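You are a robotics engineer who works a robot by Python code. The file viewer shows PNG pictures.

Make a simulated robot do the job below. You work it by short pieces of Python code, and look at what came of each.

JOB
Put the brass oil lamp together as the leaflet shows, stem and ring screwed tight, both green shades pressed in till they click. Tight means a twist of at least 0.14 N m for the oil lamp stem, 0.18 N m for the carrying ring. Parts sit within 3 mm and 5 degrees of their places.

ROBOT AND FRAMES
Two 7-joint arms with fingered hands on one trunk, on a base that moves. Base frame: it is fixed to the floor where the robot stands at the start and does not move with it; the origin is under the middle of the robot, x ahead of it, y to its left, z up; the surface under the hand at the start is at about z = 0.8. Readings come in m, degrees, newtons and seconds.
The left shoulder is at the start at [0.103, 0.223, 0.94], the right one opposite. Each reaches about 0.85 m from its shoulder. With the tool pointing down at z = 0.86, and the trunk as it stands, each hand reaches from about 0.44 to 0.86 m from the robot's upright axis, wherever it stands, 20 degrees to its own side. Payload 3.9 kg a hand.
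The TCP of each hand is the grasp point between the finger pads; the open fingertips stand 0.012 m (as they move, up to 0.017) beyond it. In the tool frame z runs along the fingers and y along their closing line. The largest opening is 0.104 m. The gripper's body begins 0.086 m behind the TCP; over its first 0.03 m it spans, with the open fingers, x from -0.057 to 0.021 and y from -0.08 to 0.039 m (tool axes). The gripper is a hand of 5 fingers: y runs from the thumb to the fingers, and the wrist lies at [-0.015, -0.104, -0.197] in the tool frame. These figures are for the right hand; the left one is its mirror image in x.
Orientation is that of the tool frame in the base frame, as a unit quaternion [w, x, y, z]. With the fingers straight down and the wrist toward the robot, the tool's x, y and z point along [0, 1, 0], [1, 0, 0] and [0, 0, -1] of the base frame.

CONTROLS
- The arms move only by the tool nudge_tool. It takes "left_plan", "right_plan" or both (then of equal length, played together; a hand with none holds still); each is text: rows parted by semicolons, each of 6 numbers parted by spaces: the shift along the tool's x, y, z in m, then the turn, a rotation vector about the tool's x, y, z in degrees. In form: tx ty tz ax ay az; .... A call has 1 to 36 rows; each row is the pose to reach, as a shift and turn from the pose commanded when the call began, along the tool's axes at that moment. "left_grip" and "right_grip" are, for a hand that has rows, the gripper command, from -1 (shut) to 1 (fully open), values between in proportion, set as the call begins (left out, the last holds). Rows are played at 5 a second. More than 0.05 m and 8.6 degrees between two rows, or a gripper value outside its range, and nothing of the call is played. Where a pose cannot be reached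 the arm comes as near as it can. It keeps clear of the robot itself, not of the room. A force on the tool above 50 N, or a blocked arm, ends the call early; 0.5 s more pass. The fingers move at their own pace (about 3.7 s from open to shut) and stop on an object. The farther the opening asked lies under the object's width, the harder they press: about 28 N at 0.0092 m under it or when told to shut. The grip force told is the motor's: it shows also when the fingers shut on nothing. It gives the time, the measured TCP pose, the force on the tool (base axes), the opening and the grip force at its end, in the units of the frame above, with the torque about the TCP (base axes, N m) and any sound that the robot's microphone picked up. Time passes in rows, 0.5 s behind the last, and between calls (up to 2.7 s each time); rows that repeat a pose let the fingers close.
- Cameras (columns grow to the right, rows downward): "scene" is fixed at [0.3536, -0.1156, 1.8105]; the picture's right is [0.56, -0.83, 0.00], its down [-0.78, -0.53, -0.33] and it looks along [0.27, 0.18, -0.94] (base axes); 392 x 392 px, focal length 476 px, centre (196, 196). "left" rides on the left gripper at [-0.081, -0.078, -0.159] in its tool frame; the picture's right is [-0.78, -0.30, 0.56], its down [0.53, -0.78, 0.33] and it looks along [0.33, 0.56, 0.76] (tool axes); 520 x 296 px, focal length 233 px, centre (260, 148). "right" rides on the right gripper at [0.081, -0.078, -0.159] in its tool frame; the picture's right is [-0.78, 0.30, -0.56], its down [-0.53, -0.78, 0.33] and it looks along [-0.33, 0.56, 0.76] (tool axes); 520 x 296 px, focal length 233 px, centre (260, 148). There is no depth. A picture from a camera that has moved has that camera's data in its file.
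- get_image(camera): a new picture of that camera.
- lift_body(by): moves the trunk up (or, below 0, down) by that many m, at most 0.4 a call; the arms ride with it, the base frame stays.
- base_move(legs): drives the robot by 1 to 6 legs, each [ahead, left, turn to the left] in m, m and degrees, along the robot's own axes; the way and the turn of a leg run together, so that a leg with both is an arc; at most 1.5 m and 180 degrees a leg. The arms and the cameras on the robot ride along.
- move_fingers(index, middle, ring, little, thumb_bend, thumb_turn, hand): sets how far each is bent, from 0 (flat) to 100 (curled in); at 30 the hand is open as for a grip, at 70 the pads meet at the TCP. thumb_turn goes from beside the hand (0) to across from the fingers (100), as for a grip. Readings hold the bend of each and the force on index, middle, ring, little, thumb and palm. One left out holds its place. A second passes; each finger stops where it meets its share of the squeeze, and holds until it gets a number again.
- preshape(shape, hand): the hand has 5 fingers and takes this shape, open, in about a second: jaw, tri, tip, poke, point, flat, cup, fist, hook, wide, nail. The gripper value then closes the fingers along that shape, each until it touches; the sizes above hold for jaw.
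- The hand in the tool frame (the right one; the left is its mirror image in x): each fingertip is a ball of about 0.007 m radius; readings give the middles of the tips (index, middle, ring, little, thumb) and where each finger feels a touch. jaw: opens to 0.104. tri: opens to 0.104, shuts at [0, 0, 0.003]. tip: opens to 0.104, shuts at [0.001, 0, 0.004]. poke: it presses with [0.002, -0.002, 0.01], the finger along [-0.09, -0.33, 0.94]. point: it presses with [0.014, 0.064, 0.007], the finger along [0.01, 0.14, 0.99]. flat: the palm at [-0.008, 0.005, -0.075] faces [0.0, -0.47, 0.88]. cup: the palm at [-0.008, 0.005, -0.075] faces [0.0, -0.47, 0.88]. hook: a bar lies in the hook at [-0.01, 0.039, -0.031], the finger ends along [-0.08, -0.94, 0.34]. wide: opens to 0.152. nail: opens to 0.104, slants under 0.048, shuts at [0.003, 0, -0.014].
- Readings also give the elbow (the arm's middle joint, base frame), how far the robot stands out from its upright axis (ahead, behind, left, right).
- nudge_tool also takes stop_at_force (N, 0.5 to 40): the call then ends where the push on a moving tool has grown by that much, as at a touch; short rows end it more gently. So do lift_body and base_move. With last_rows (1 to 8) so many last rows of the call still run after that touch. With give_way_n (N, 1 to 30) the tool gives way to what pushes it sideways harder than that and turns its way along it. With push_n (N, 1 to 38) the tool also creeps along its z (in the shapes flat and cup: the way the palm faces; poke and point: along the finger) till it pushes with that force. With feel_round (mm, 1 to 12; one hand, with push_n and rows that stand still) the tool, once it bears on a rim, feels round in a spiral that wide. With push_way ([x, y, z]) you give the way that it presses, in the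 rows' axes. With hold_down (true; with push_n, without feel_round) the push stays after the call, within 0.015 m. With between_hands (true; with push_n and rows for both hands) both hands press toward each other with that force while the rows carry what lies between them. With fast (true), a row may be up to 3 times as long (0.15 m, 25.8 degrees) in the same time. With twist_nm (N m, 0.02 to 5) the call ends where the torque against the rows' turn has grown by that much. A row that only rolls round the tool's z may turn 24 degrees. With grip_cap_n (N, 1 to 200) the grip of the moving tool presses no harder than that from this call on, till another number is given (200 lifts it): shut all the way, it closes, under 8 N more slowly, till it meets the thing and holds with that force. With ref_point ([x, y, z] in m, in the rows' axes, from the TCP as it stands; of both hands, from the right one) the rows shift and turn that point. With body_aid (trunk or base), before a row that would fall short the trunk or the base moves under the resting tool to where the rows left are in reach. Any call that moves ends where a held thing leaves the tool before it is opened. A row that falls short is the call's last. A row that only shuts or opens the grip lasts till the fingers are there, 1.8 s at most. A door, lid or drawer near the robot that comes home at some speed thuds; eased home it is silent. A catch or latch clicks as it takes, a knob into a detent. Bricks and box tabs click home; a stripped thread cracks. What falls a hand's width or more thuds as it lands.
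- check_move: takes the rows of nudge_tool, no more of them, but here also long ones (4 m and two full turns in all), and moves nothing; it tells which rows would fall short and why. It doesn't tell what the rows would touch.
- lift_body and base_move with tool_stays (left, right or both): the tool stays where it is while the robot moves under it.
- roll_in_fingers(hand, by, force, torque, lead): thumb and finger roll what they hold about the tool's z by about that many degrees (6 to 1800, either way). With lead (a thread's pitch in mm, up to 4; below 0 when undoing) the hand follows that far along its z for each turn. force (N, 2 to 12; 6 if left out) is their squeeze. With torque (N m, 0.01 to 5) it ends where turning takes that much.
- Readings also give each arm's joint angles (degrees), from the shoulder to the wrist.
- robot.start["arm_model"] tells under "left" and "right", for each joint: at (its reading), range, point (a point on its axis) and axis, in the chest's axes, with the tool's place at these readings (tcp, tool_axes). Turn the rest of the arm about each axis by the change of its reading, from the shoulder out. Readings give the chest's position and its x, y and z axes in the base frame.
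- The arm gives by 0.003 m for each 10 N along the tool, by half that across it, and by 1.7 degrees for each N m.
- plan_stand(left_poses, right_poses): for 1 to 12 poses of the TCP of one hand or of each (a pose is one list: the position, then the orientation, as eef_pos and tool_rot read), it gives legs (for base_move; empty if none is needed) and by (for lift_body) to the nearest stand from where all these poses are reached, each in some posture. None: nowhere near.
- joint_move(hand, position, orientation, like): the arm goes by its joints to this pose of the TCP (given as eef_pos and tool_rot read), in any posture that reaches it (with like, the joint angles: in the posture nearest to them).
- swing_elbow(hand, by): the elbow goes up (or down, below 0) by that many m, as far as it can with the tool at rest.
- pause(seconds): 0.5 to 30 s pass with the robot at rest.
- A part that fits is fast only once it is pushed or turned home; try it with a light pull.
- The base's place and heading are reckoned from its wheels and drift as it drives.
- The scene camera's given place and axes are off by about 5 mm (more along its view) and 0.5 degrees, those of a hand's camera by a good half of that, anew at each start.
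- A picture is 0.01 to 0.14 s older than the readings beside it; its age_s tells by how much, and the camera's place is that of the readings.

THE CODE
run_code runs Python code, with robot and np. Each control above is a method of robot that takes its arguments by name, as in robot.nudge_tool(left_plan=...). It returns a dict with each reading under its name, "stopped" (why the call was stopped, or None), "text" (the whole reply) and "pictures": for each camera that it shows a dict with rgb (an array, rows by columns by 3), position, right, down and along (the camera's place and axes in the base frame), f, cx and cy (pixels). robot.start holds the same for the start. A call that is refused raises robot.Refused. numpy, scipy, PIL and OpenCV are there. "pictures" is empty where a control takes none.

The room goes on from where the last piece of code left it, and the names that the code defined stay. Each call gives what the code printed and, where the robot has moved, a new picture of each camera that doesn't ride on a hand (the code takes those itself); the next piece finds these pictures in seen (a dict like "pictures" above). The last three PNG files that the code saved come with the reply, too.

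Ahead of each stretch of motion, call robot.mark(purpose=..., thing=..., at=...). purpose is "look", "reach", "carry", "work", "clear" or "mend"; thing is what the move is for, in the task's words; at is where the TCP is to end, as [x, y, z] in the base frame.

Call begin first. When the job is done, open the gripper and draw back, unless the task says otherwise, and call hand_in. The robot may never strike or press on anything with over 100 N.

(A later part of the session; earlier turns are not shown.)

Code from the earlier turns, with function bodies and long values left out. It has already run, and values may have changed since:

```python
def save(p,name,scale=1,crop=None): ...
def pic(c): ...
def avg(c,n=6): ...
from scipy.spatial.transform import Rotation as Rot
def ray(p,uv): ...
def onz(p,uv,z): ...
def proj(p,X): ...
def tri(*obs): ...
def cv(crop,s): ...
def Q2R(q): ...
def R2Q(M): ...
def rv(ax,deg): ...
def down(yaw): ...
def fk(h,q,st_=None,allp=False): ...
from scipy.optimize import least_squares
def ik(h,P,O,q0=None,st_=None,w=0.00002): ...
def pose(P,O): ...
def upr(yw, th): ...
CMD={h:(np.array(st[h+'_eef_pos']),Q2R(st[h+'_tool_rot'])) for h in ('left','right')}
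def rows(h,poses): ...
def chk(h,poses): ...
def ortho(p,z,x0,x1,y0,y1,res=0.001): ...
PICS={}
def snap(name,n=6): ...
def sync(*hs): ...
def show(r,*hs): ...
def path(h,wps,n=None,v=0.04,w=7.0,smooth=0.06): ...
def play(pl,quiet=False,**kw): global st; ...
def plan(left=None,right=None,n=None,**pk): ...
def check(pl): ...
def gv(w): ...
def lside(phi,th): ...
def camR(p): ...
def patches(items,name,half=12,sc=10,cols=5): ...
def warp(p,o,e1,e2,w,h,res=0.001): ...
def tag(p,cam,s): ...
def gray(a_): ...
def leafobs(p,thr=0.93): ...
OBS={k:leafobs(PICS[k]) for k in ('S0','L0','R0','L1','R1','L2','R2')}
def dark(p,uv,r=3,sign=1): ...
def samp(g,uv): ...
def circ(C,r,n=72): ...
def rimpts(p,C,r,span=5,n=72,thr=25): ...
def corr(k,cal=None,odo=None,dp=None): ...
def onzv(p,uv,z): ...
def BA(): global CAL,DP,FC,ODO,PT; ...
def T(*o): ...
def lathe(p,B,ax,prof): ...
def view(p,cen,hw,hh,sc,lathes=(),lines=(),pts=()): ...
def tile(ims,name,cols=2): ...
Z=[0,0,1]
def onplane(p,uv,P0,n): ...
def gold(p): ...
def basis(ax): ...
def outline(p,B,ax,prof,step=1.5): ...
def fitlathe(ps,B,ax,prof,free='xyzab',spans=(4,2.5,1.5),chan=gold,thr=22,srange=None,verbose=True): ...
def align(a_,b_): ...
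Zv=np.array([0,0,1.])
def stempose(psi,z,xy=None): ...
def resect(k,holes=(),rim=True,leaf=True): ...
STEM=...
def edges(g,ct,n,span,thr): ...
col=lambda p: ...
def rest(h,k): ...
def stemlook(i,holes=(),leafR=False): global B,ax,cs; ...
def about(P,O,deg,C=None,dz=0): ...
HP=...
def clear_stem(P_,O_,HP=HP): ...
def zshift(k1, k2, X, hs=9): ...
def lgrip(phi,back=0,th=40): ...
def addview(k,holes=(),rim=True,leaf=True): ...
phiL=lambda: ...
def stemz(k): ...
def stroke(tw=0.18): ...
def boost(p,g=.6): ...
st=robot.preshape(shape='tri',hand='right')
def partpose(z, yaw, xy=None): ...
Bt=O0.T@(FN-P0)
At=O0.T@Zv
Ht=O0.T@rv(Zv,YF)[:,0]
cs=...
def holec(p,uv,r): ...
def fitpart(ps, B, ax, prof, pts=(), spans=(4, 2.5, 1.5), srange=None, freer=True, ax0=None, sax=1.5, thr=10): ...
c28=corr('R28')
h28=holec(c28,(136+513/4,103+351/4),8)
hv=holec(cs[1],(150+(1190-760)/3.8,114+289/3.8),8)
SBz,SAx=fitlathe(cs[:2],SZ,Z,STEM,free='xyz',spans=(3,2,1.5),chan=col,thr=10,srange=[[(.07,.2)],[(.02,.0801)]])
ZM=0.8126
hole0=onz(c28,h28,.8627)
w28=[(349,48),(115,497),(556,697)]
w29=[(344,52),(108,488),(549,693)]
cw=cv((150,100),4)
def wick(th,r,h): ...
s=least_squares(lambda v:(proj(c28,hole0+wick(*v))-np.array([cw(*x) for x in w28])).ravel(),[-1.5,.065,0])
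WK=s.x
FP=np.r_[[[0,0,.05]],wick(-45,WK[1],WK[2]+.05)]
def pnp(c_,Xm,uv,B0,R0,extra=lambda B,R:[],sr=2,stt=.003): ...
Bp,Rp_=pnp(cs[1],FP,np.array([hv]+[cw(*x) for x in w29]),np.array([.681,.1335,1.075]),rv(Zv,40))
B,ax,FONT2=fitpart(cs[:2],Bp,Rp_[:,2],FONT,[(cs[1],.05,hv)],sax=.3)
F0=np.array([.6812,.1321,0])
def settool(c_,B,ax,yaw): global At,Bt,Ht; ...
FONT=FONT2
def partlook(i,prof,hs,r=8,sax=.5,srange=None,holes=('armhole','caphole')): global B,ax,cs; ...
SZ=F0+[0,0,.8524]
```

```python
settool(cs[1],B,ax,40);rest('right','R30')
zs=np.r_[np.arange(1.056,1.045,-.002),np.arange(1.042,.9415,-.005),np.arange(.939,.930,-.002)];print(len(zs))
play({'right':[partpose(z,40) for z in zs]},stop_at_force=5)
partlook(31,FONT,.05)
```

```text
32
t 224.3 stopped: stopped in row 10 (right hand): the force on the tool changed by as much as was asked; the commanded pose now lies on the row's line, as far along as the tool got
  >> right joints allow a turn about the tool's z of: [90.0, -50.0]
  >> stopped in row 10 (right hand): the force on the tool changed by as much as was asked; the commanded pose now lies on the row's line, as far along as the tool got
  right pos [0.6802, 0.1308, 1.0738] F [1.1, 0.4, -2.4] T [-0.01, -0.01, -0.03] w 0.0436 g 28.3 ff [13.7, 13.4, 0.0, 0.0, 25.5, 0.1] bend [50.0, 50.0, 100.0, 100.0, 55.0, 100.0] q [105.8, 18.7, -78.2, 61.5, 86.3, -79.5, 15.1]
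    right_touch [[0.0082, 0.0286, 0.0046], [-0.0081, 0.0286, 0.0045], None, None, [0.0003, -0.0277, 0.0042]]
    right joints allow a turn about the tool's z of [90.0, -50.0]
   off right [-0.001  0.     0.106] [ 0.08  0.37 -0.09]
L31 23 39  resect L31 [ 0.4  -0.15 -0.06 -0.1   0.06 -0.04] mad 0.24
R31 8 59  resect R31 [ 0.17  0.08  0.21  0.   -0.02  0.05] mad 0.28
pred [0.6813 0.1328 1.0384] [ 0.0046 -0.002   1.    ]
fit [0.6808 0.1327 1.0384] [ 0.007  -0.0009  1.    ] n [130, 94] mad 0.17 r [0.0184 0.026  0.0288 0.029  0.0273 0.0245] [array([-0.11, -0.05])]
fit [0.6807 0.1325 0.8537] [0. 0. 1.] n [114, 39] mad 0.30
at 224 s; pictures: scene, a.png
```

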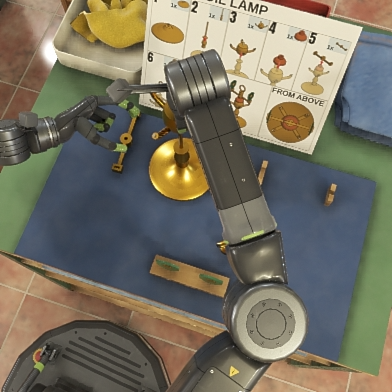

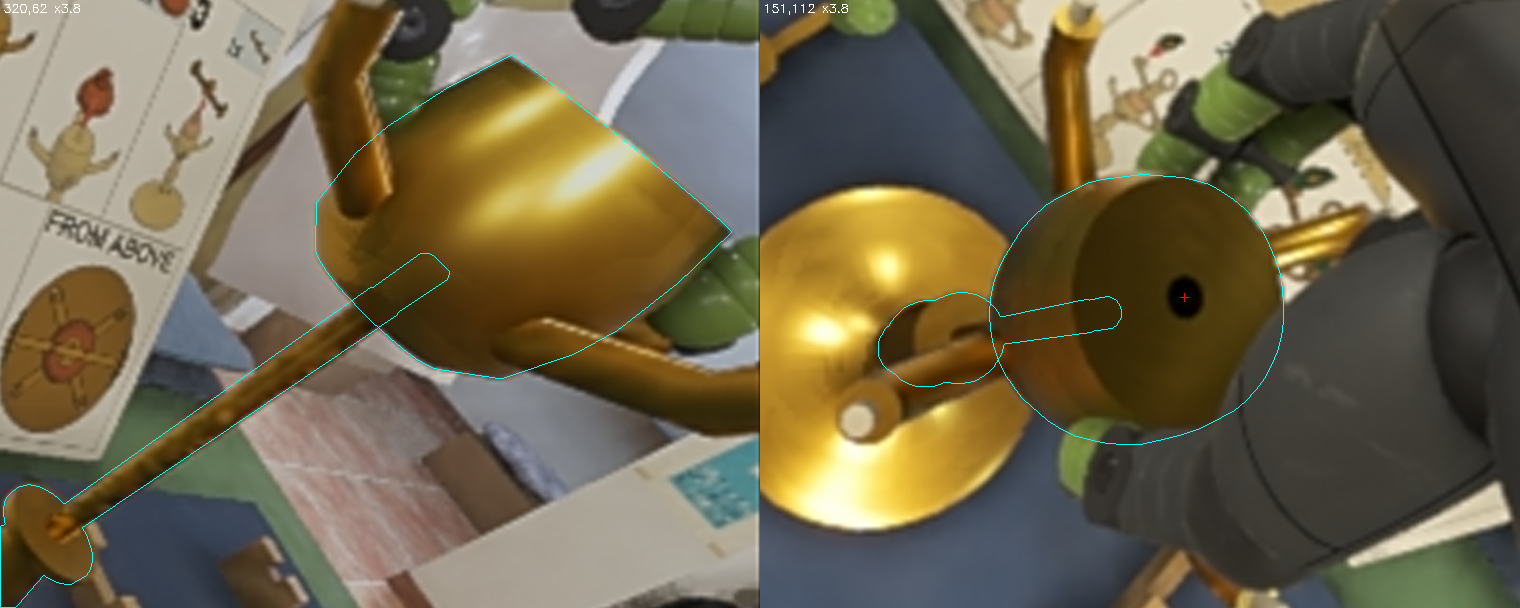

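```python
settool(cs[1],B,ax,40);rest('right','R31');xy=B[:2]+[.0005,.0001]
zs=np.r_[np.arange(1.038,1.033,-.001),np.arange(1.032,.9415,-.005),np.arange(.939,.930,-.002)];print(len(zs))
play({'right':[partpose(z,40,xy) for z in zs]},stop_at_force=7)
partlook(32,FONT,.05)
```

```text
30
t 226.1 stopped: stopped in row 6 (right hand): the force on the tool changed by as much as was asked; the commanded pose now lies on the row's line, as far along as the tool got
  >> right joints allow a turn about the tool's z of: [90.0, -50.0]
  >> stopped in row 6 (right hand): the force on the tool changed by as much as was asked; the commanded pose now lies on the row's line, as far along as the tool got
  right pos [0.6805, 0.1306, 1.0737] F [-0.3, -0.7, 0.1] T [0.0, -0.02, -0.01] w 0.0436 g 28.3 ff [13.7, 13.1, 0.0, 0.0, 26.0, 0.0] bend [50.0, 50.0, 100.0, 100.0, 55.0, 100.0] q [105.7, 18.8, -78.3, 62.1, 85.7, -79.4, 15.3]
    right_touch [[0.0081, 0.0289, 0.0039], [-0.0077, 0.0284, 0.0053], None, None, [0.0009, -0.0282, 0.0036]]
    right joints allow a turn about the tool's z of [90.0, -50.0]
   off right [-0.0012 -0.0009  0.1059] [-0.07 -0.22 -0.18]
L32 23 39  resect L32 [ 0.41  0.01 -0.02 -0.09  0.06 -0.04] mad 0.24
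R32 9 60  resect R32 [ 0.35  0.12  0.19 -0.   -0.02  0.14] mad 0.23
pred [0.6812 0.1322 1.0383] [-0.0042  0.0031  1.    ]
fit [0.6809 0.1324 1.0384] [ 0.0001 -0.0018  1.    ] n [139, 93] mad 0.17 r [0.0184 0.026  0.0288 0.029  0.0273 0.0245] [array([-0.09, -0.13])]
fit [0.681  0.1322 0.8533] [0. 0. 1.] n [114, 39] mad 0.22
at 226 s; pictures: scene, a.png
```

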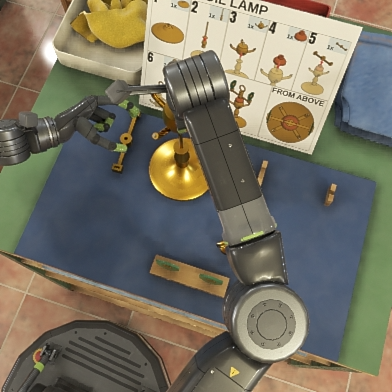

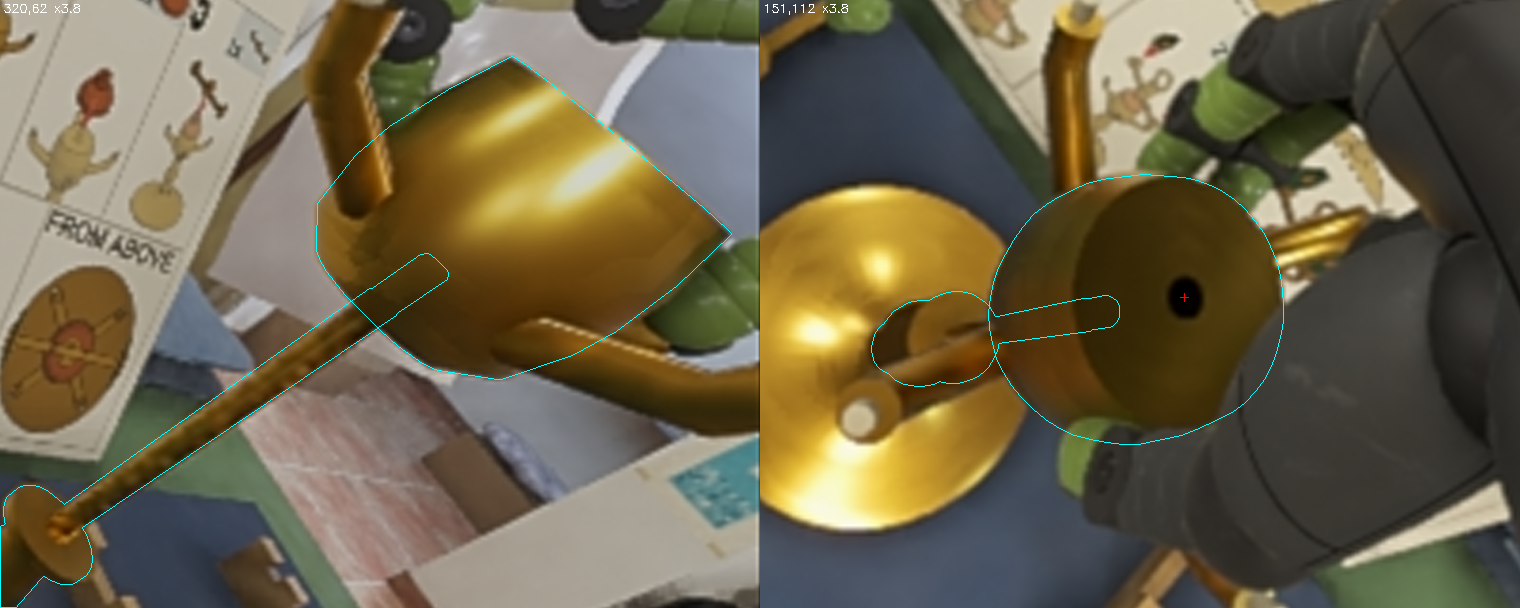

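```python
settool(cs[1],B,ax,40);rest('right','R32');P0,O0=CMD['right']
def wiggle(h,n=9,r=.001,push=1.5,a0=0):
    P0,O0=CMD[h]
    ps=[(P0+r*min(1,.5+.25*i)*np.array([np.cos(np.radians(a0+45*i)),np.sin(np.radians(a0+45*i)),0]),O0) for i in range(n)]+[(P0,O0)]
    return play({h:ps},push_n=push,push_way=(O0.T@[0,0,-1.]).tolist())
wiggle('right')
partlook(33,FONT,.05)
```

```text
t 228.3 stopped: None
  >> right joints allow a turn about the tool's z of: [90.0, -50.0]
  right pos [0.6818, 0.1302, 1.0726] F [0.2, -0.2, -3.3] T [-0.01, 0.06, 0.0] w 0.0434 g 27.4 ff [13.5, 12.8, 0.0, 0.1, 25.8, 0.0] bend [50.0, 50.0, 100.0, 100.0, 55.0, 100.0] q [105.5, 19.0, -78.2, 62.3, 85.6, -79.2, 15.3]
    right_touch [[0.0088, 0.0283, 0.004], [-0.0082, 0.0279, 0.0053], None, None, [0.0013, -0.0277, 0.0041]]
    right joints allow a turn about the tool's z of [90.0, -50.0]
   off right [ 0.0004 -0.0008 -0.0025] [ 0.1   0.02 -0.22]
L33 23 39  resect L33 [ 0.35 -0.04  0.09 -0.1   0.06 -0.05] mad 0.25
R33 9 61  resect R33 [-0.05  0.01  0.3   0.03 -0.02  0.04] mad 0.28
pred [0.6817 0.1319 1.0368] [-0.0001 -0.0019  1.    ]
fit [0.6817 0.132  1.0366] [ 0.001  -0.0056  1.    ] n [133, 95] mad 0.13 r [0.0184 0.026  0.0288 0.029  0.0273 0.0245] [array([-0.09, -0.13])]
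fit [0.681  0.1322 0.8535] [0. 0. 1.] n [109, 39] mad 0.25
at 228 s; pictures: scene, a.png
```

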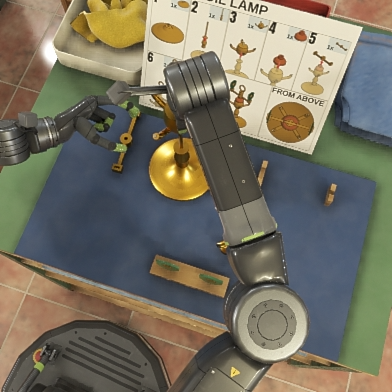

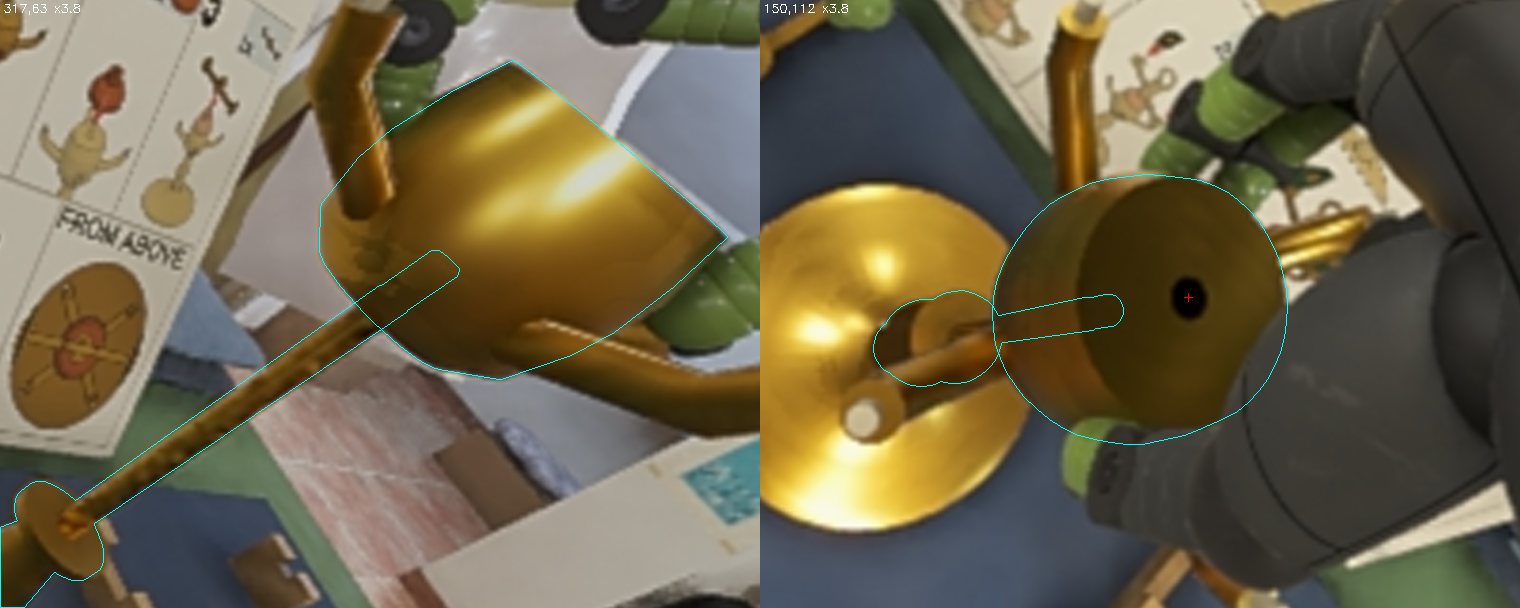

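```python
settool(cs[1],B,(ax+Zv)/np.linalg.norm(ax+Zv),40);rest('right','R33');xy=np.array([.6815,.132])
zs=np.r_[1.035,np.arange(1.032,.9415,-.005),np.arange(.939,.928,-.002)];print(len(zs))
play({'right':[partpose(z,40,xy) for z in zs]},stop_at_force=6)
snap('L34');snap('R34');cs=[resect('L34',['caphole']),resect('R34',['armhole','caphole'])];print(cs[1]['tP']+cs[1]['tO']@Bt)
B,ax,_=fitpart(cs,cs[1]['tP']+cs[1]['tO']@Bt,Zv,FONT,sax=.3,freer=False)
tile([view(cs[0],B+.04*ax,100,80,3.8,[(B,ax,FONT),(SZ,Z,STEM)]),view(cs[1],B+.03*ax,100,80,3.8,[(B,ax,FONT)])],'a.png')
```

```text
26
t 234.2 stopped: stopped in row 26 (right hand): the force on the tool changed by as much as was asked; the commanded pose now lies on the row's line, as far along as the tool got
  >> right joints allow a turn about the tool's z of: [100.0, -60.0]
  >> stopped in row 26 (right hand): the force on the tool changed by as much as was asked; the commanded pose now lies on the row's line, as far along as the tool got
  right pos [0.6806, 0.1302, 0.969] F [-0.3, -0.1, -0.2] T [-0.02, -0.07, -0.02] w 0.0431 g 27.6 ff [13.9, 13.6, 0.1, 0.1, 26.2, 0.0] bend [50.0, 51.0, 100.0, 100.0, 57.0, 100.0] q [96.2, 22.2, -81.6, 69.7, 79.9, -70.4, 19.3]
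    right_touch [[0.0078, 0.0284, 0.0048], [-0.0075, 0.0279, 0.0042], None, None, [0.0, -0.0284, 0.0042]]
    right joints allow a turn about the tool's z of [100.0, -60.0]
   off right [-0.0014 -0.0004  0.0031] [ 0.16  0.12 -0.22]
L34 20 39  resect L34 [ 0.32 -0.09 -0.03 -0.07  0.05 -0.02] mad 0.24
R34 13 54  resect R34 [-0.38  0.58  0.31  0.01  0.04  0.11] mad 0.33
[0.6808 0.1329 0.9343]
fit [0.681 0.132 0.934] [0.001  0.0008 1.    ] n [90, 87] mad 0.19 r [0.0184 0.026  0.0288 0.029  0.0273 0.0245] []
at 234 s; pictures: scene, a.png
```

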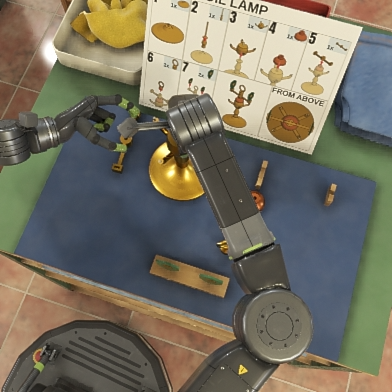

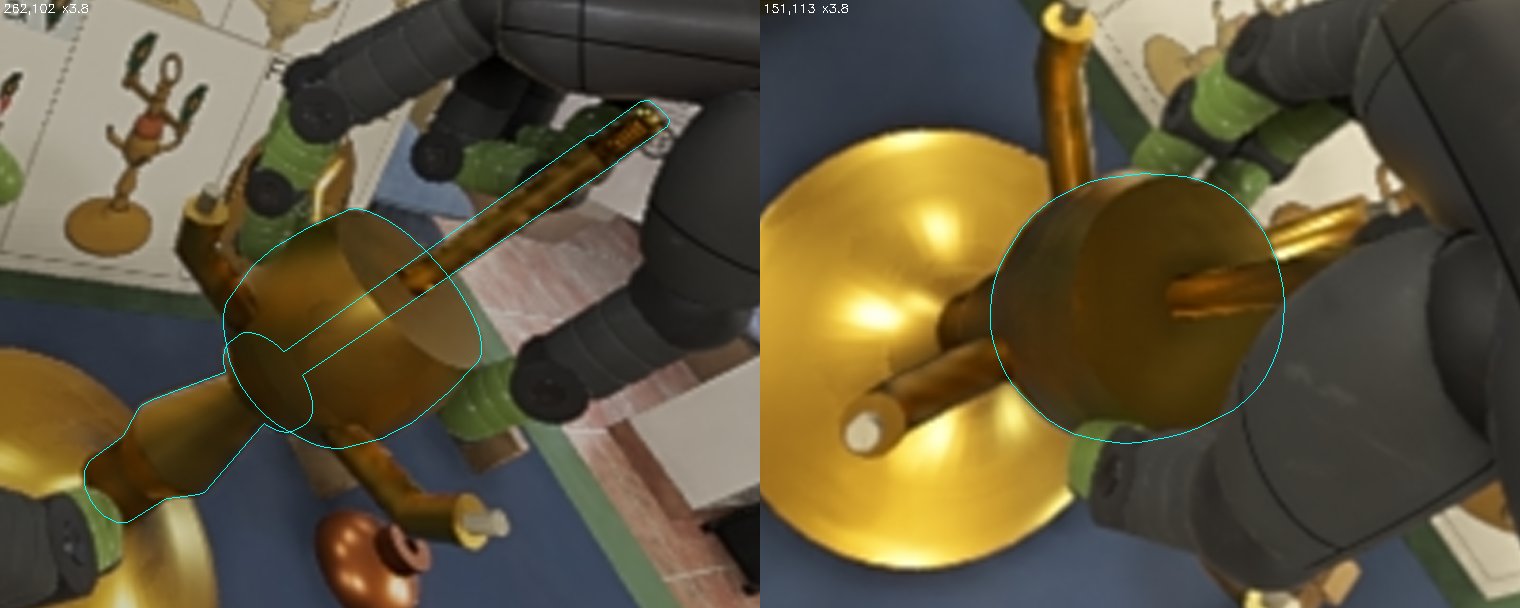

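```python
CP=np.r_[PT['caphole'][:2],ZM];HC=PT['caphole'][2]-ZM
CAP=[(0,.025),(.006,.025),(.012,.023),(.018,.018),(.022,.0105),(.0221,.0105),(HC,.0105)]
cc=[corr(k) for k in ('L24','L2','R2','R10','L27')]
_,_,CAP=fitpart(cc,CP,Zv,CAP,[(cc[2],HC,OBS['R2']['caphole']),(cc[1],HC,OBS['L2']['caphole'])],sax=.02,spans=(2.5,1.5,1.5))
tile([view(c_,CP+[0,0,.016],30,26,8,[(CP,Z,CAP)],lines=[circ(CP+[0,0,.022],.0105)]) for c_ in cc[:3]],'b.png',3)
rest('right','R34');P0,O0=CMD['right']
OC=down(30);PCa=CP+[0,0,.075]
robot.mark(purpose='clear',thing='oil font with the spouts',at=(P0+[0,0,.11]).tolist())
play({'right':[(P0,O0)]},right_grip=gv(.07))
robot.mark(purpose='reach',thing='copper cap',at=(CP+[0,0,.032]).tolist())
pl=plan(right=[(P0+[0,0,.05],O0),(P0+[.008,-.012,.105],O0),(P0+[.025,-.09,.09],down(35)),(PCa,OC)],n=13,smooth=.04)
HP2=np.r_[[[.009,.043,.004],[-.009,.043,.004],[0,-.043,.003],[0,-.045,-.02],[0,-.03,-.055]],HP[3:7]]
print([round(clear_stem(*p,HP2),3) for p in pl['right']])
if check(pl):
    play(pl)
    snap('R35');snap('L35');cs=[resect('L35',['caphole']),resect('R35',['armhole','caphole'])]
    tile([view(cs[0],F0+[0,0,.96],100,80,3.8,[(F0+[0,0,.934],Z,FONT),(CP,Z,CAP)]),view(cs[1],CP,100,80,3.8,[(CP,Z,CAP)])],'a.png')
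```

```text
fit [ 0.7014 -0.0402  0.8128] [0. 0. 1.] n [68, 57, 70, 45, 58] mad 0.10 r [0.0254 0.0253 0.0231 0.0186 0.0105 0.01   0.0113] [array([-0.01,  0.08]), array([ 0.07, -0.16])]
t 235.8 stopped: None
  >> right joints allow a turn about the tool's z of: [100.0, -60.0]
  right pos [0.6795, 0.1302, 0.9686] F [0.2, 0.3, 0.0] T [0.02, 0.02, 0.01] w 0.072 g 0.0 ff [0.0, 0.0, 0.1, 0.0, 0.0, 0.0] bend [43.0, 42.0, 96.0, 97.0, 43.0, 99.0] q [96.2, 22.3, -81.6, 69.9, 79.9, -70.4, 19.4]
    right_mean force [0.36, -0.05, -0.12]
    right joints allow a turn about the tool's z of [100.0, -60.0]
   off right [-0.0019 -0.0012 -0.0026] [ 0.02 -0.   -0.2 ]
[np.float64(0.011), np.float64(0.011), np.float64(0.023), np.float64(0.028), np.float64(0.031), np.float64(0.054), np.float64(0.075), np.float64(0.089), np.float64(0.097), np.float64(0.106), np.float64(0.119), np.float64(0.126), np.float64(0.129)]
13 rows: every row is in reach
t 239.5 stopped: None
  >> right joints allow a turn about the tool's z of: [140.0, -80.0]
  right pos [0.7012, -0.041, 0.8855] F [-0.7, 0.2, -0.6] T [0.01, -0.04, -0.03] w 0.0715 g 0.0 ff [0.0, 0.0, 0.1, 0.1, 0.1, 0.0] bend [43.0, 42.0, 95.0, 97.0, 43.0, 99.0] q [84.5, 48.2, -81.2, 85.7, 70.9, -55.5, 20.8]
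    right joints allow a turn about the tool's z of [140.0, -80.0]
   off right [-0.0001 -0.0008 -0.0021] [-0.04  0.16 -0.  ]
L35 23 40  resect L35 [ 0.64  0.25  1.53 -0.13 -0.04  0.05] mad 0.20
R35 6 50  resect R35 [ 0.59 -0.06  0.09 -0.01 -0.06  0.1 ] mad 0.24
at 240 s; pictures: scene, b.png, a.png
```

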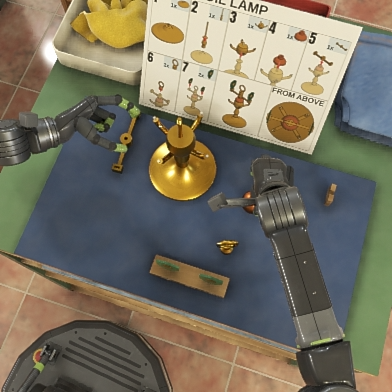

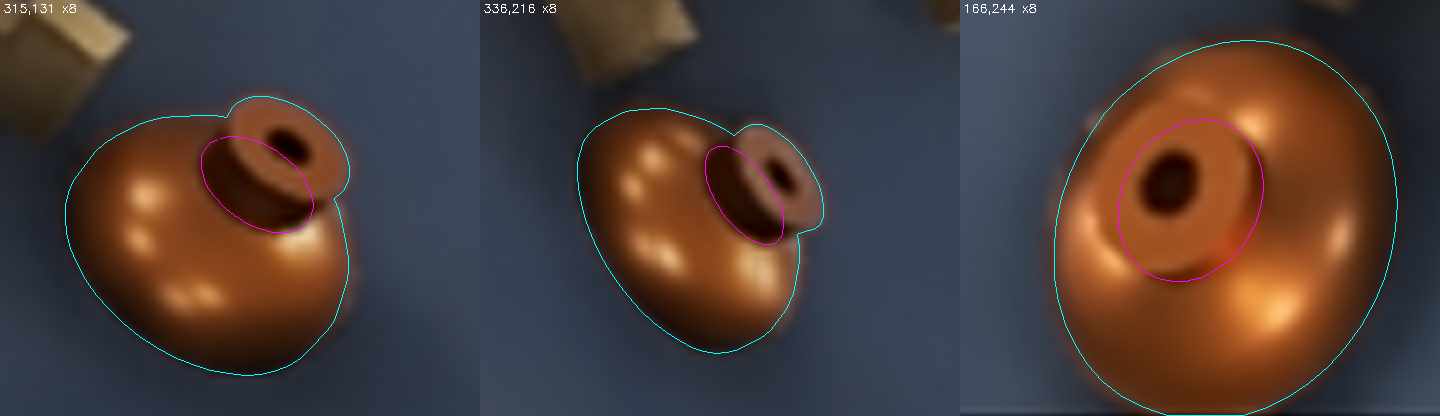

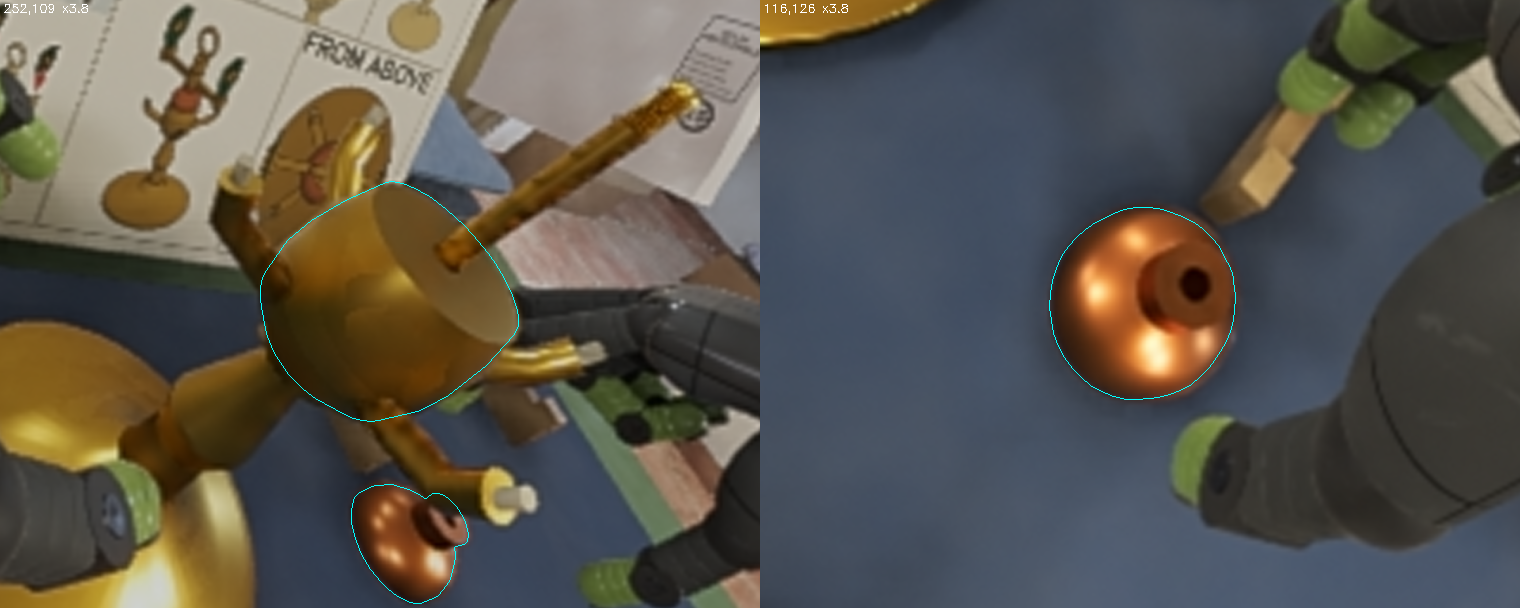

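```python
rest('right','R35');OC=down(43);PC=CP+[0,0,.0322]
pl=plan(right=[(PC,OC)],n=9)
play(pl,right_grip=gv(.033))
snap('R36');c_=resect('R36',['caphole']);hv=holec(c_,proj(c_,PT['caphole']),7.5);print(c_['tO'].T@(onz(c_,hv,PT['caphole'][2])-c_['tP']),c_['tP'],st['right_fingertips'])
snap('L36');cL=resect('L36',['caphole'])
tile([view(cL,CP+[0,0,.03],50,40,7.6,[(CP,Z,CAP)]),view(c_,CP+[0,0,.03],50,40,7.6,[(CP,Z,CAP)])],'a.png')
```

```text
t 241.7 stopped: None
  >> right joints allow a turn about the tool's z of: [150.0, -70.0]
  right pos [0.7003, -0.0405, 0.8426] F [0.2, -0.2, 2.1] T [0.03, -0.07, 0.0] w 0.0324 g 0.1 ff [0.1, 1.8, 0.1, 0.1, 0.1, 0.0] bend [57.0, 58.0, 95.0, 96.0, 57.0, 100.0] q [80.5, 47.5, -82.3, 79.7, 81.8, -48.3, -0.9]
    right_touch [None, [-0.01, 0.0323, 0.0052], None, None, None]
    right joints allow a turn about the tool's z of [150.0, -70.0]
   off right [-0.001  -0.0003 -0.0022] [ 0.15  0.06 -0.29]
R36 7 40  resect R36 [-0.67  0.17 -1.11  0.02 -0.06  0.03] mad 0.21
[ 0.0006  0.0007 -0.0017] [ 0.7013 -0.0412  0.8431] [[0.0089, 0.0233, 0.0039], [-0.0089, 0.0233, 0.003], [-0.025, -0.0073, -0.0548], [-0.0373, -0.0078, -0.062], [-0.0003, -0.0236, 0.0032]]
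L36 23 40  resect L36 [ 0.56  0.25  1.61 -0.13 -0.02  0.06] mad 0.25
at 242 s; pictures: scene, a.png
```

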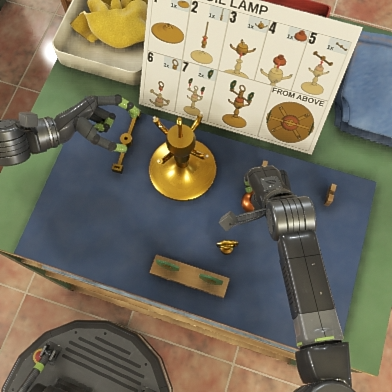

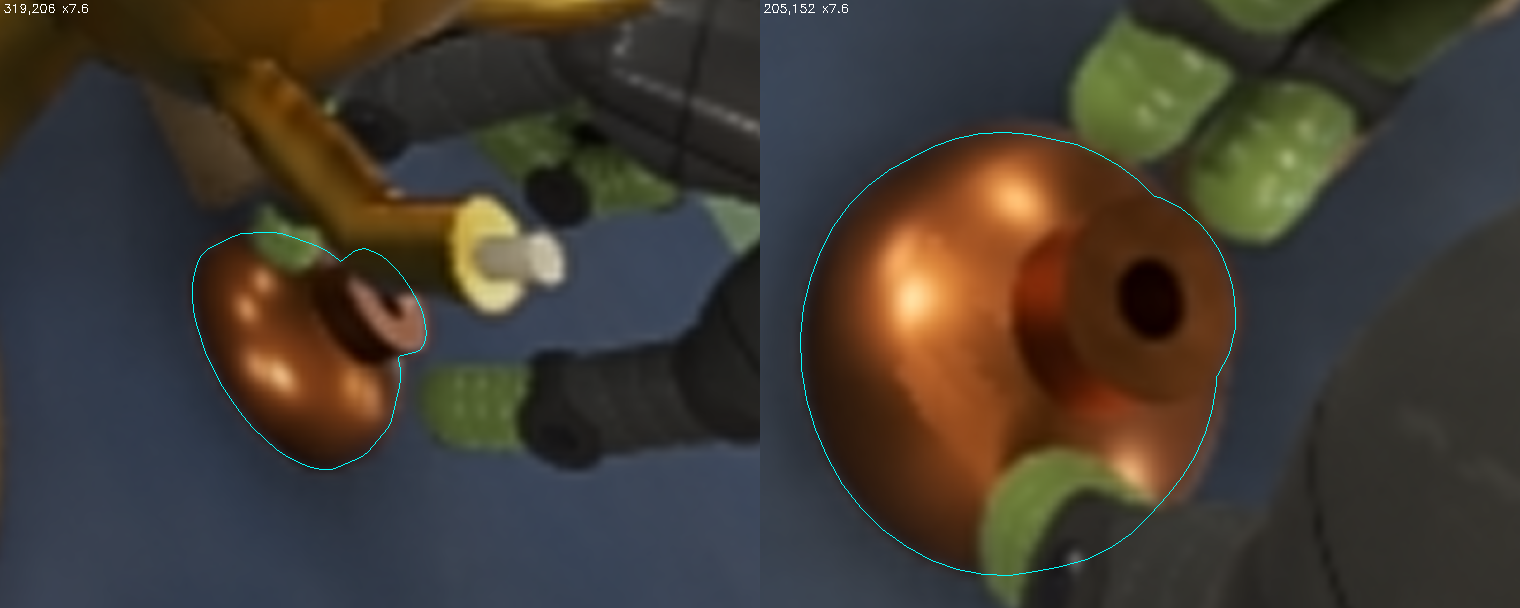

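```python
rest('right','R36');P0,O0=CMD['right'];P0=P0+[0,.0008,.0013]
play({'right':[(P0,O0)]*7},right_grip=-1,grip_cap_n=18);print(st['right_fingertips'])
snap('R37');c_=resect('R37',[]);hv=holec(c_,proj(c_,PT['caphole']),7.5);top=onz(c_,hv,PT['caphole'][2]);print(top,c_['tP'])
if st['right_grasp_force']>12 and .006<st['right_gripper_width']<.03:
    settool(c_,top-[0,0,HC],Zv,43);rest('right','R37');P0,O0=CMD['right'];P1,O1=partpose(1.064,40)
    robot.mark(purpose='carry',thing='copper cap',at=partpose(.984,40)[0].tolist())
    pl=plan(right=[(P0+[-.003,0,.08],O0),(P1+[.012,-.12,0.0],O1),(P1+[0,-.03,.008],O1),(P1,O1)],n=16,smooth=.05)
    if check(pl):
        play(pl);partlook(38,CAP,HC,r=7.5,sax=2,holes=('armhole',))
```

```text
t 243.6 stopped: None
  >> right joints allow a turn about the tool's z of: [150.0, -70.0]
  right pos [0.6986, -0.0414, 0.8441] F [-1.1, -0.9, 3.8] T [0.01, -0.01, -0.04] w 0.0112 g 18.2 ff [9.0, 10.3, 0.1, 0.0, 18.6, 0.1] bend [67.0, 67.0, 99.0, 100.0, 63.0, 100.0] q [80.7, 47.3, -82.3, 79.7, 81.7, -48.6, -0.6]
    right_mean force [-0.33, -0.05, 2.02]
    right_touch [[0.0066, 0.0066, 0.0035], [-0.0061, 0.0091, 0.0052], None, None, [-0.0007, -0.0114, 0.0031]]
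    right joints allow a turn about the tool's z of [150.0, -70.0]
   off right [-0.0027 -0.001  -0.0003] [-0.1   0.15 -0.39]
[[0.0085, 0.0098, 0.0042], [-0.0089, 0.0124, 0.0025], [-0.0241, -0.0077, -0.0621], [-0.0361, -0.0076, -0.0666], [-0.0004, -0.0171, 0.0035]]
R37 6 46  resect R37 [ 0.98 -0.36  0.55  0.01 -0.05  0.07] mad 0.26
[ 0.7013 -0.042   0.8449] [ 0.7011 -0.0403  0.8445]
16 rows: every row is in reach
t 248.0 stopped: None
  >> right joints allow a turn about the tool's z of: [100.0, -60.0]
  right pos [0.6791, 0.1355, 1.0939] F [-0.1, -0.2, -0.6] T [0.0, -0.02, 0.0] w 0.01 g 17.8 ff [10.6, 10.9, 0.0, 0.1, 18.1, 0.0] bend [66.0, 65.0, 100.0, 100.0, 63.0, 100.0] q [105.9, 22.6, -77.1, 70.3, 82.1, -74.5, 19.5]
    right_touch [[0.0071, 0.0068, 0.0042], [-0.006, 0.0089, 0.0047], None, None, [-0.0001, -0.012, 0.0028]]
    right joints allow a turn about the tool's z of [100.0, -60.0]
   off right [-0.002   0.0017 -0.002 ] [-0.01  0.17  0.02]
L38 22 40  resect L38 [-0.11  0.65  1.52 -0.08 -0.   -0.  ] mad 0.23
R38 9 56  resect R38 [-0.07  1.04  0.3   0.04 -0.01  0.1 ] mad 0.29
pred [0.6802 0.1337 1.0633] [-0.0001  0.0011  1.    ]
fit [0.6785 0.1344 1.0633] [0.0649 0.0041 0.9979] n [105, 84] mad 0.18 r [0.0254 0.0253 0.0231 0.0186 0.0105 0.01   0.0113] [array([0.15, 0.01])]
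fit [0.6816 0.1317 0.8517] [0. 0. 1.] n [78, 10] mad 0.41
at 248 s; pictures: scene, a.png
```

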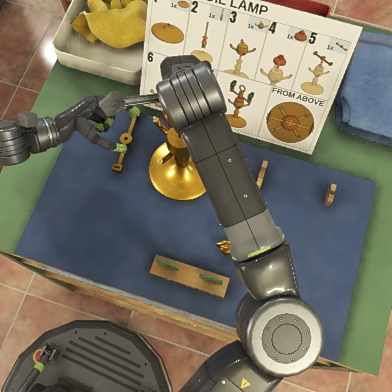

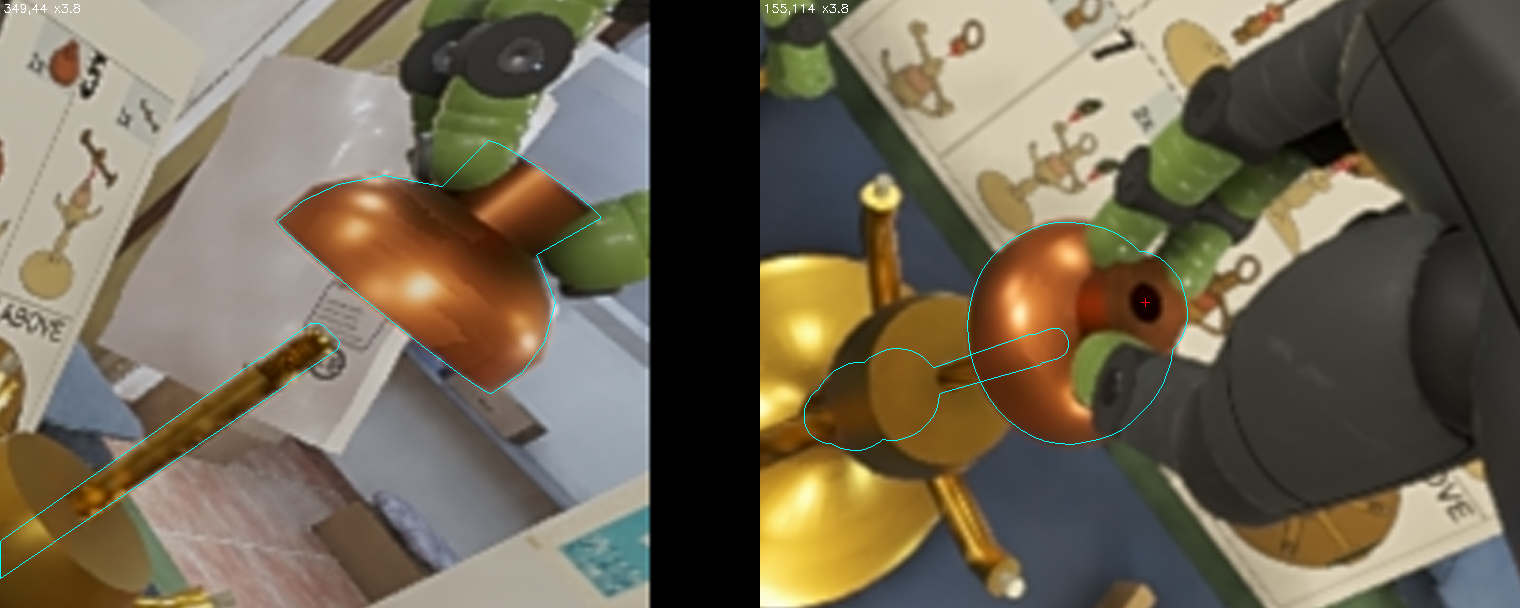

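```python
F0=np.array([.6813,.132,0]);SZ=F0+[0,0,.8528]
settool(cs[1],B,ax,40);rest('right','R38')
play(plan(right=[partpose(1.056,40)],n=3))
partlook(39,CAP,HC,r=7.5,sax=3,holes=('armhole',))
```

```text
t 248.9 stopped: None
  >> right joints allow a turn about the tool's z of: [110.0, -60.0]
  right pos [0.6801, 0.1332, 1.0868] F [-1.1, 0.1, -0.4] T [0.0, -0.03, 0.0] w 0.01 g 18.4 ff [10.6, 10.9, 0.0, 0.0, 18.1, 0.0] bend [66.0, 65.0, 100.0, 100.0, 63.0, 100.0] q [106.6, 24.9, -79.5, 75.3, 80.0, -71.2, 22.1]
    right_touch [[0.0069, 0.0064, 0.0041], [-0.0058, 0.0095, 0.0051], None, None, [0.0001, -0.0108, 0.0027]]
    right joints allow a turn about the tool's z of [110.0, -60.0]
   off right [-0.0008  0.0003 -0.0011] [-0.19  0.36 -0.04]
L39 22 40  resect L39 [-0.05  0.59  1.42 -0.08 -0.01  0.  ] mad 0.21
R39 9 55  resect R39 [-0.25  0.66  0.71  0.02 -0.01  0.22] mad 0.26
pred [0.6806 0.1323 1.0567] [0.0044 0.0021 1.    ]
fit [0.6808 0.1321 1.0565] [0.0007 0.0082 1.    ] n [99, 82] mad 0.15 r [0.0254 0.0253 0.0231 0.0186 0.0105 0.01   0.0113] [array([0.1, 0. ])]
fit [0.6815 0.1318 0.8519] [0. 0. 1.] n [85, 13] mad 0.36
at 249 s; pictures: scene, a.png
```

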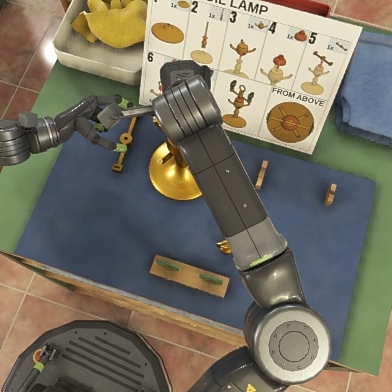

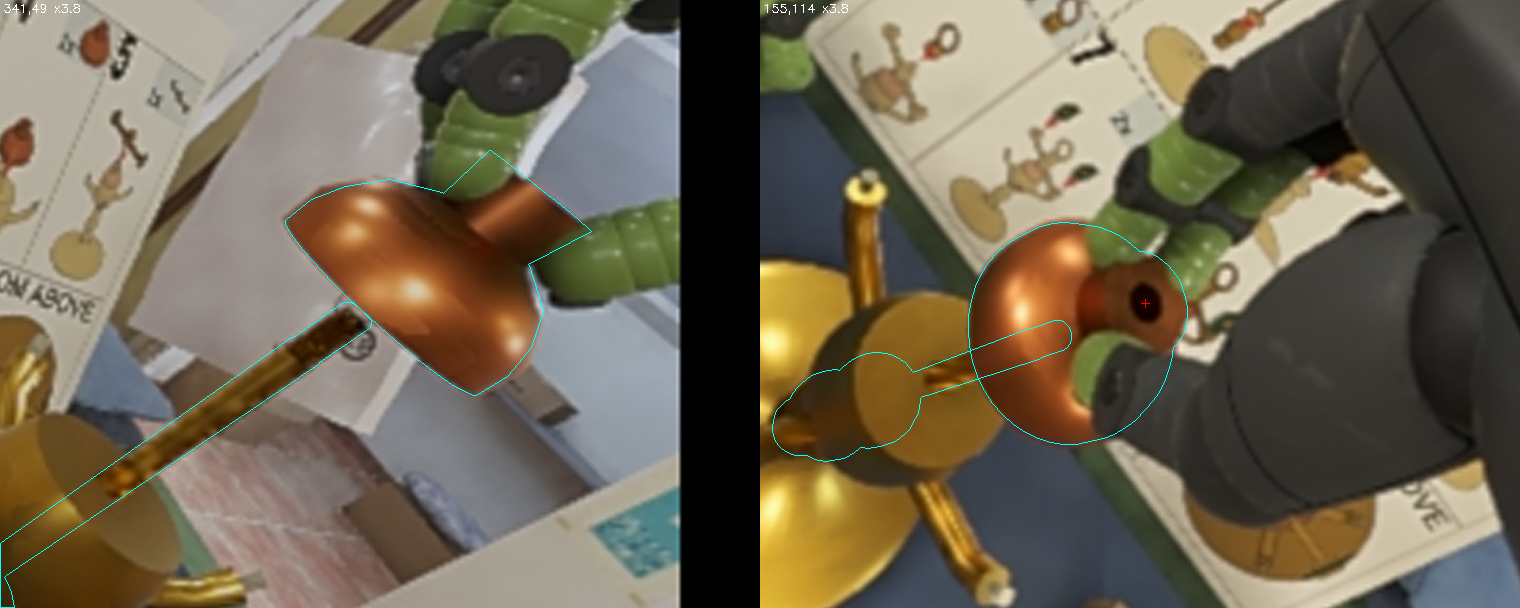

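```python
settool(cs[1],B,ax,40);rest('right','R39');xy=np.array([.6816,.1319])
zs=np.r_[np.arange(1.055,1.035,-.0025),np.arange(1.032,.991,-.005),np.arange(.989,.979,-.002)];print(len(zs))
play({'right':[partpose(z,40,xy) for z in zs]},stop_at_force=4)
zb=lambda h:(np.array(st[h+'_eef_pos'])+Q2R(st[h+'_tool_rot'])@Bt)[2]+.001
print(zb('right'))
if 1.034<zb('right')<1.043: wiggle('right');print(zb('right'))
snap('L40');snap('R40');cs=[resect('L40'),resect('R40',['armhole'])];print(cs[1]['tP']+cs[1]['tO']@Bt)
B,ax,_=fitpart(cs,cs[1]['tP']+cs[1]['tO']@Bt,Zv,CAP,sax=2,freer=False)
tile([view(cs[0],B,100,80,3.8,[(B,ax,CAP),(SZ,Z,STEM)]),view(cs[1],B+.03*ax,100,80,3.8,[(B,ax,CAP)])],'a.png')
```

```text
24
t 252.1 stopped: stopped in row 14 (right hand): the force on the tool changed by as much as was asked; the commanded pose now lies on the row's line, as far along as the tool got
  >> right joints allow a turn about the tool's z of: [110.0, -70.0]
  >> stopped in row 14 (right hand): the force on the tool changed by as much as was asked; the commanded pose now lies on the row's line, as far along as the tool got
  right pos [0.6805, 0.1325, 1.0556] F [-3.1, 1.5, -1.3] T [0.0, 0.01, 0.0] w 0.0099 g 17.2 ff [10.7, 9.9, 0.0, 0.1, 19.0, 0.0] bend [66.0, 65.0, 100.0, 100.0, 63.0, 100.0] q [103.1, 26.4, -80.1, 78.2, 77.0, -68.5, 23.8]
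    right_touch [[0.0076, 0.0076, 0.0041], [-0.0064, 0.0088, 0.0041], None, None, [-0.0009, -0.0111, 0.0024]]
    right joints allow a turn about the tool's z of [110.0, -70.0]
   off right [-0.0006 -0.0003  0.0445] [-0.37 -0.05 -0.22]
1.0244859417802208
L40 22 40  resect L40 [-0.03  0.59  1.43 -0.07 -0.01 -0.  ] mad 0.24
R40 9 55  resect R40 [-1.06 -0.15  0.16 -0.03  0.04  0.04] mad 0.22
[0.6816 0.1313 1.0236]
fit [0.6811 0.1318 1.0235] [ 0.0242 -0.0065  0.9997] n [98, 80] mad 0.26 r [0.0254 0.0253 0.0231 0.0186 0.0105 0.01   0.0113] []
at 252 s; pictures: scene, a.png
```

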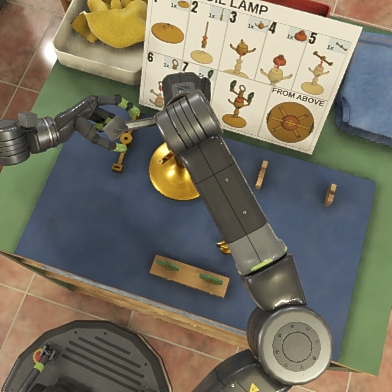

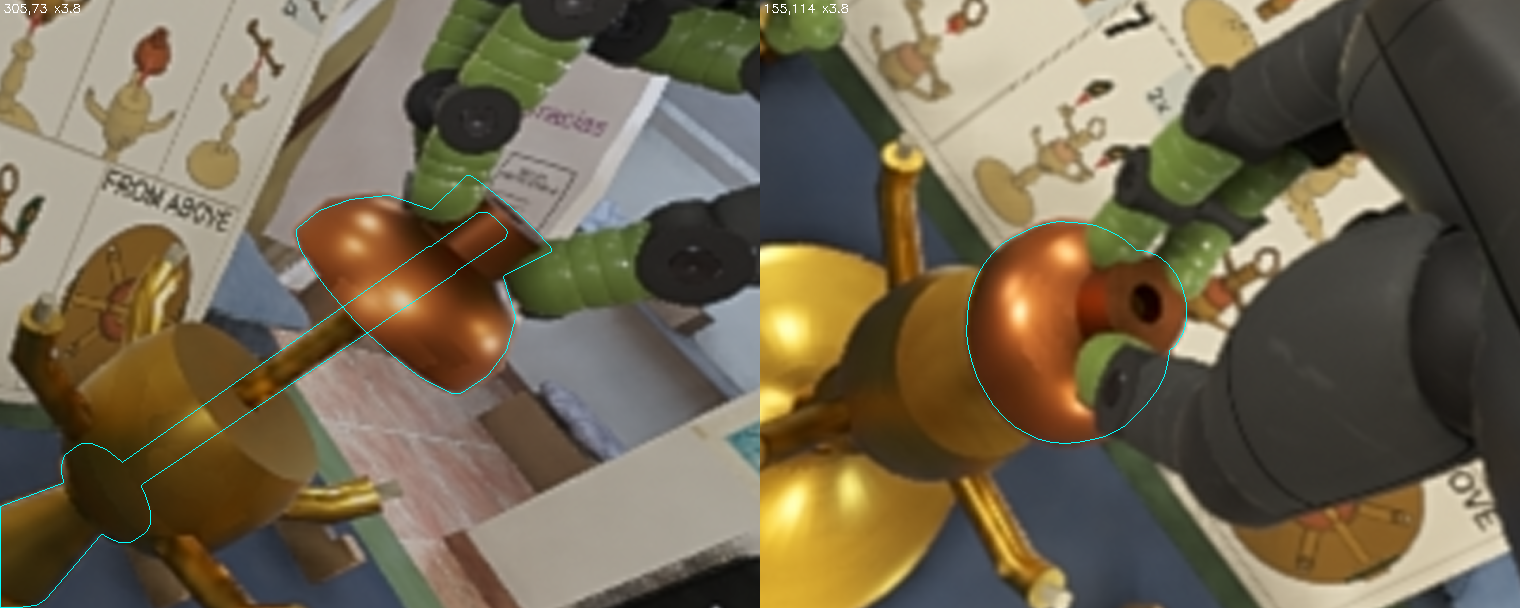

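```python
rest('right','R40');P0,O0=CMD['right']
play({'right':[(P0+[-.0008,.0004,-d],O0) for d in np.r_[.001,np.arange(.005,.034,.005),np.arange(.034,.045,.002)]]},stop_at_force=7);print(zb('right'))
snap('L41');snap('R41');cs=[resect('L41'),resect('R41',['armhole'])];print(cs[1]['tP']+cs[1]['tO']@Bt)
B,ax,_=fitpart(cs,cs[1]['tP']+cs[1]['tO']@Bt,Zv,CAP,sax=2,freer=False)
tile([view(cs[0],B,100,80,3.8,[(B,ax,CAP),(SZ,Z,STEM)]),view(cs[1],B+.03*ax,100,80,3.8,[(B,ax,CAP)])],'a.png')
```

```text
t 255.0 stopped: None
  >> right joints allow a turn about the tool's z of: [120.0, -70.0]
  right pos [0.6805, 0.1333, 1.0137] F [-1.9, 1.0, 4.4] T [-0.05, 0.07, -0.01] w 0.0101 g 18.3 ff [9.3, 9.9, 0.1, 0.1, 18.3, 0.0] bend [67.0, 67.0, 100.0, 100.0, 64.0, 100.0] q [98.9, 27.4, -81.1, 80.8, 73.2, -65.2, 25.8]
    right_touch [[0.0067, 0.0073, 0.0036], [-0.0068, 0.008, 0.0048], None, None, [0.0001, -0.0118, 0.0034]]
    right joints allow a turn about the tool's z of [120.0, -70.0]
   off right [0.0003 0.0006 0.002 ] [ 0.04 -0.08 -0.28]
0.9825849517724173
L41 22 40  resect L41 [-0.08  0.65  1.49 -0.06 -0.    0.01] mad 0.22
R41 10 58  resect R41 [ 0.39  1.37  0.78  0.04 -0.02  0.09] mad 0.27
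[0.6813 0.1327 0.9832]
fit [0.6813 0.1328 0.9836] [ 0.0009 -0.0085  1.    ] n [84, 41] mad 0.17 r [0.0254 0.0253 0.0231 0.0186 0.0105 0.01   0.0113] []
at 255 s; pictures: scene, a.png
```

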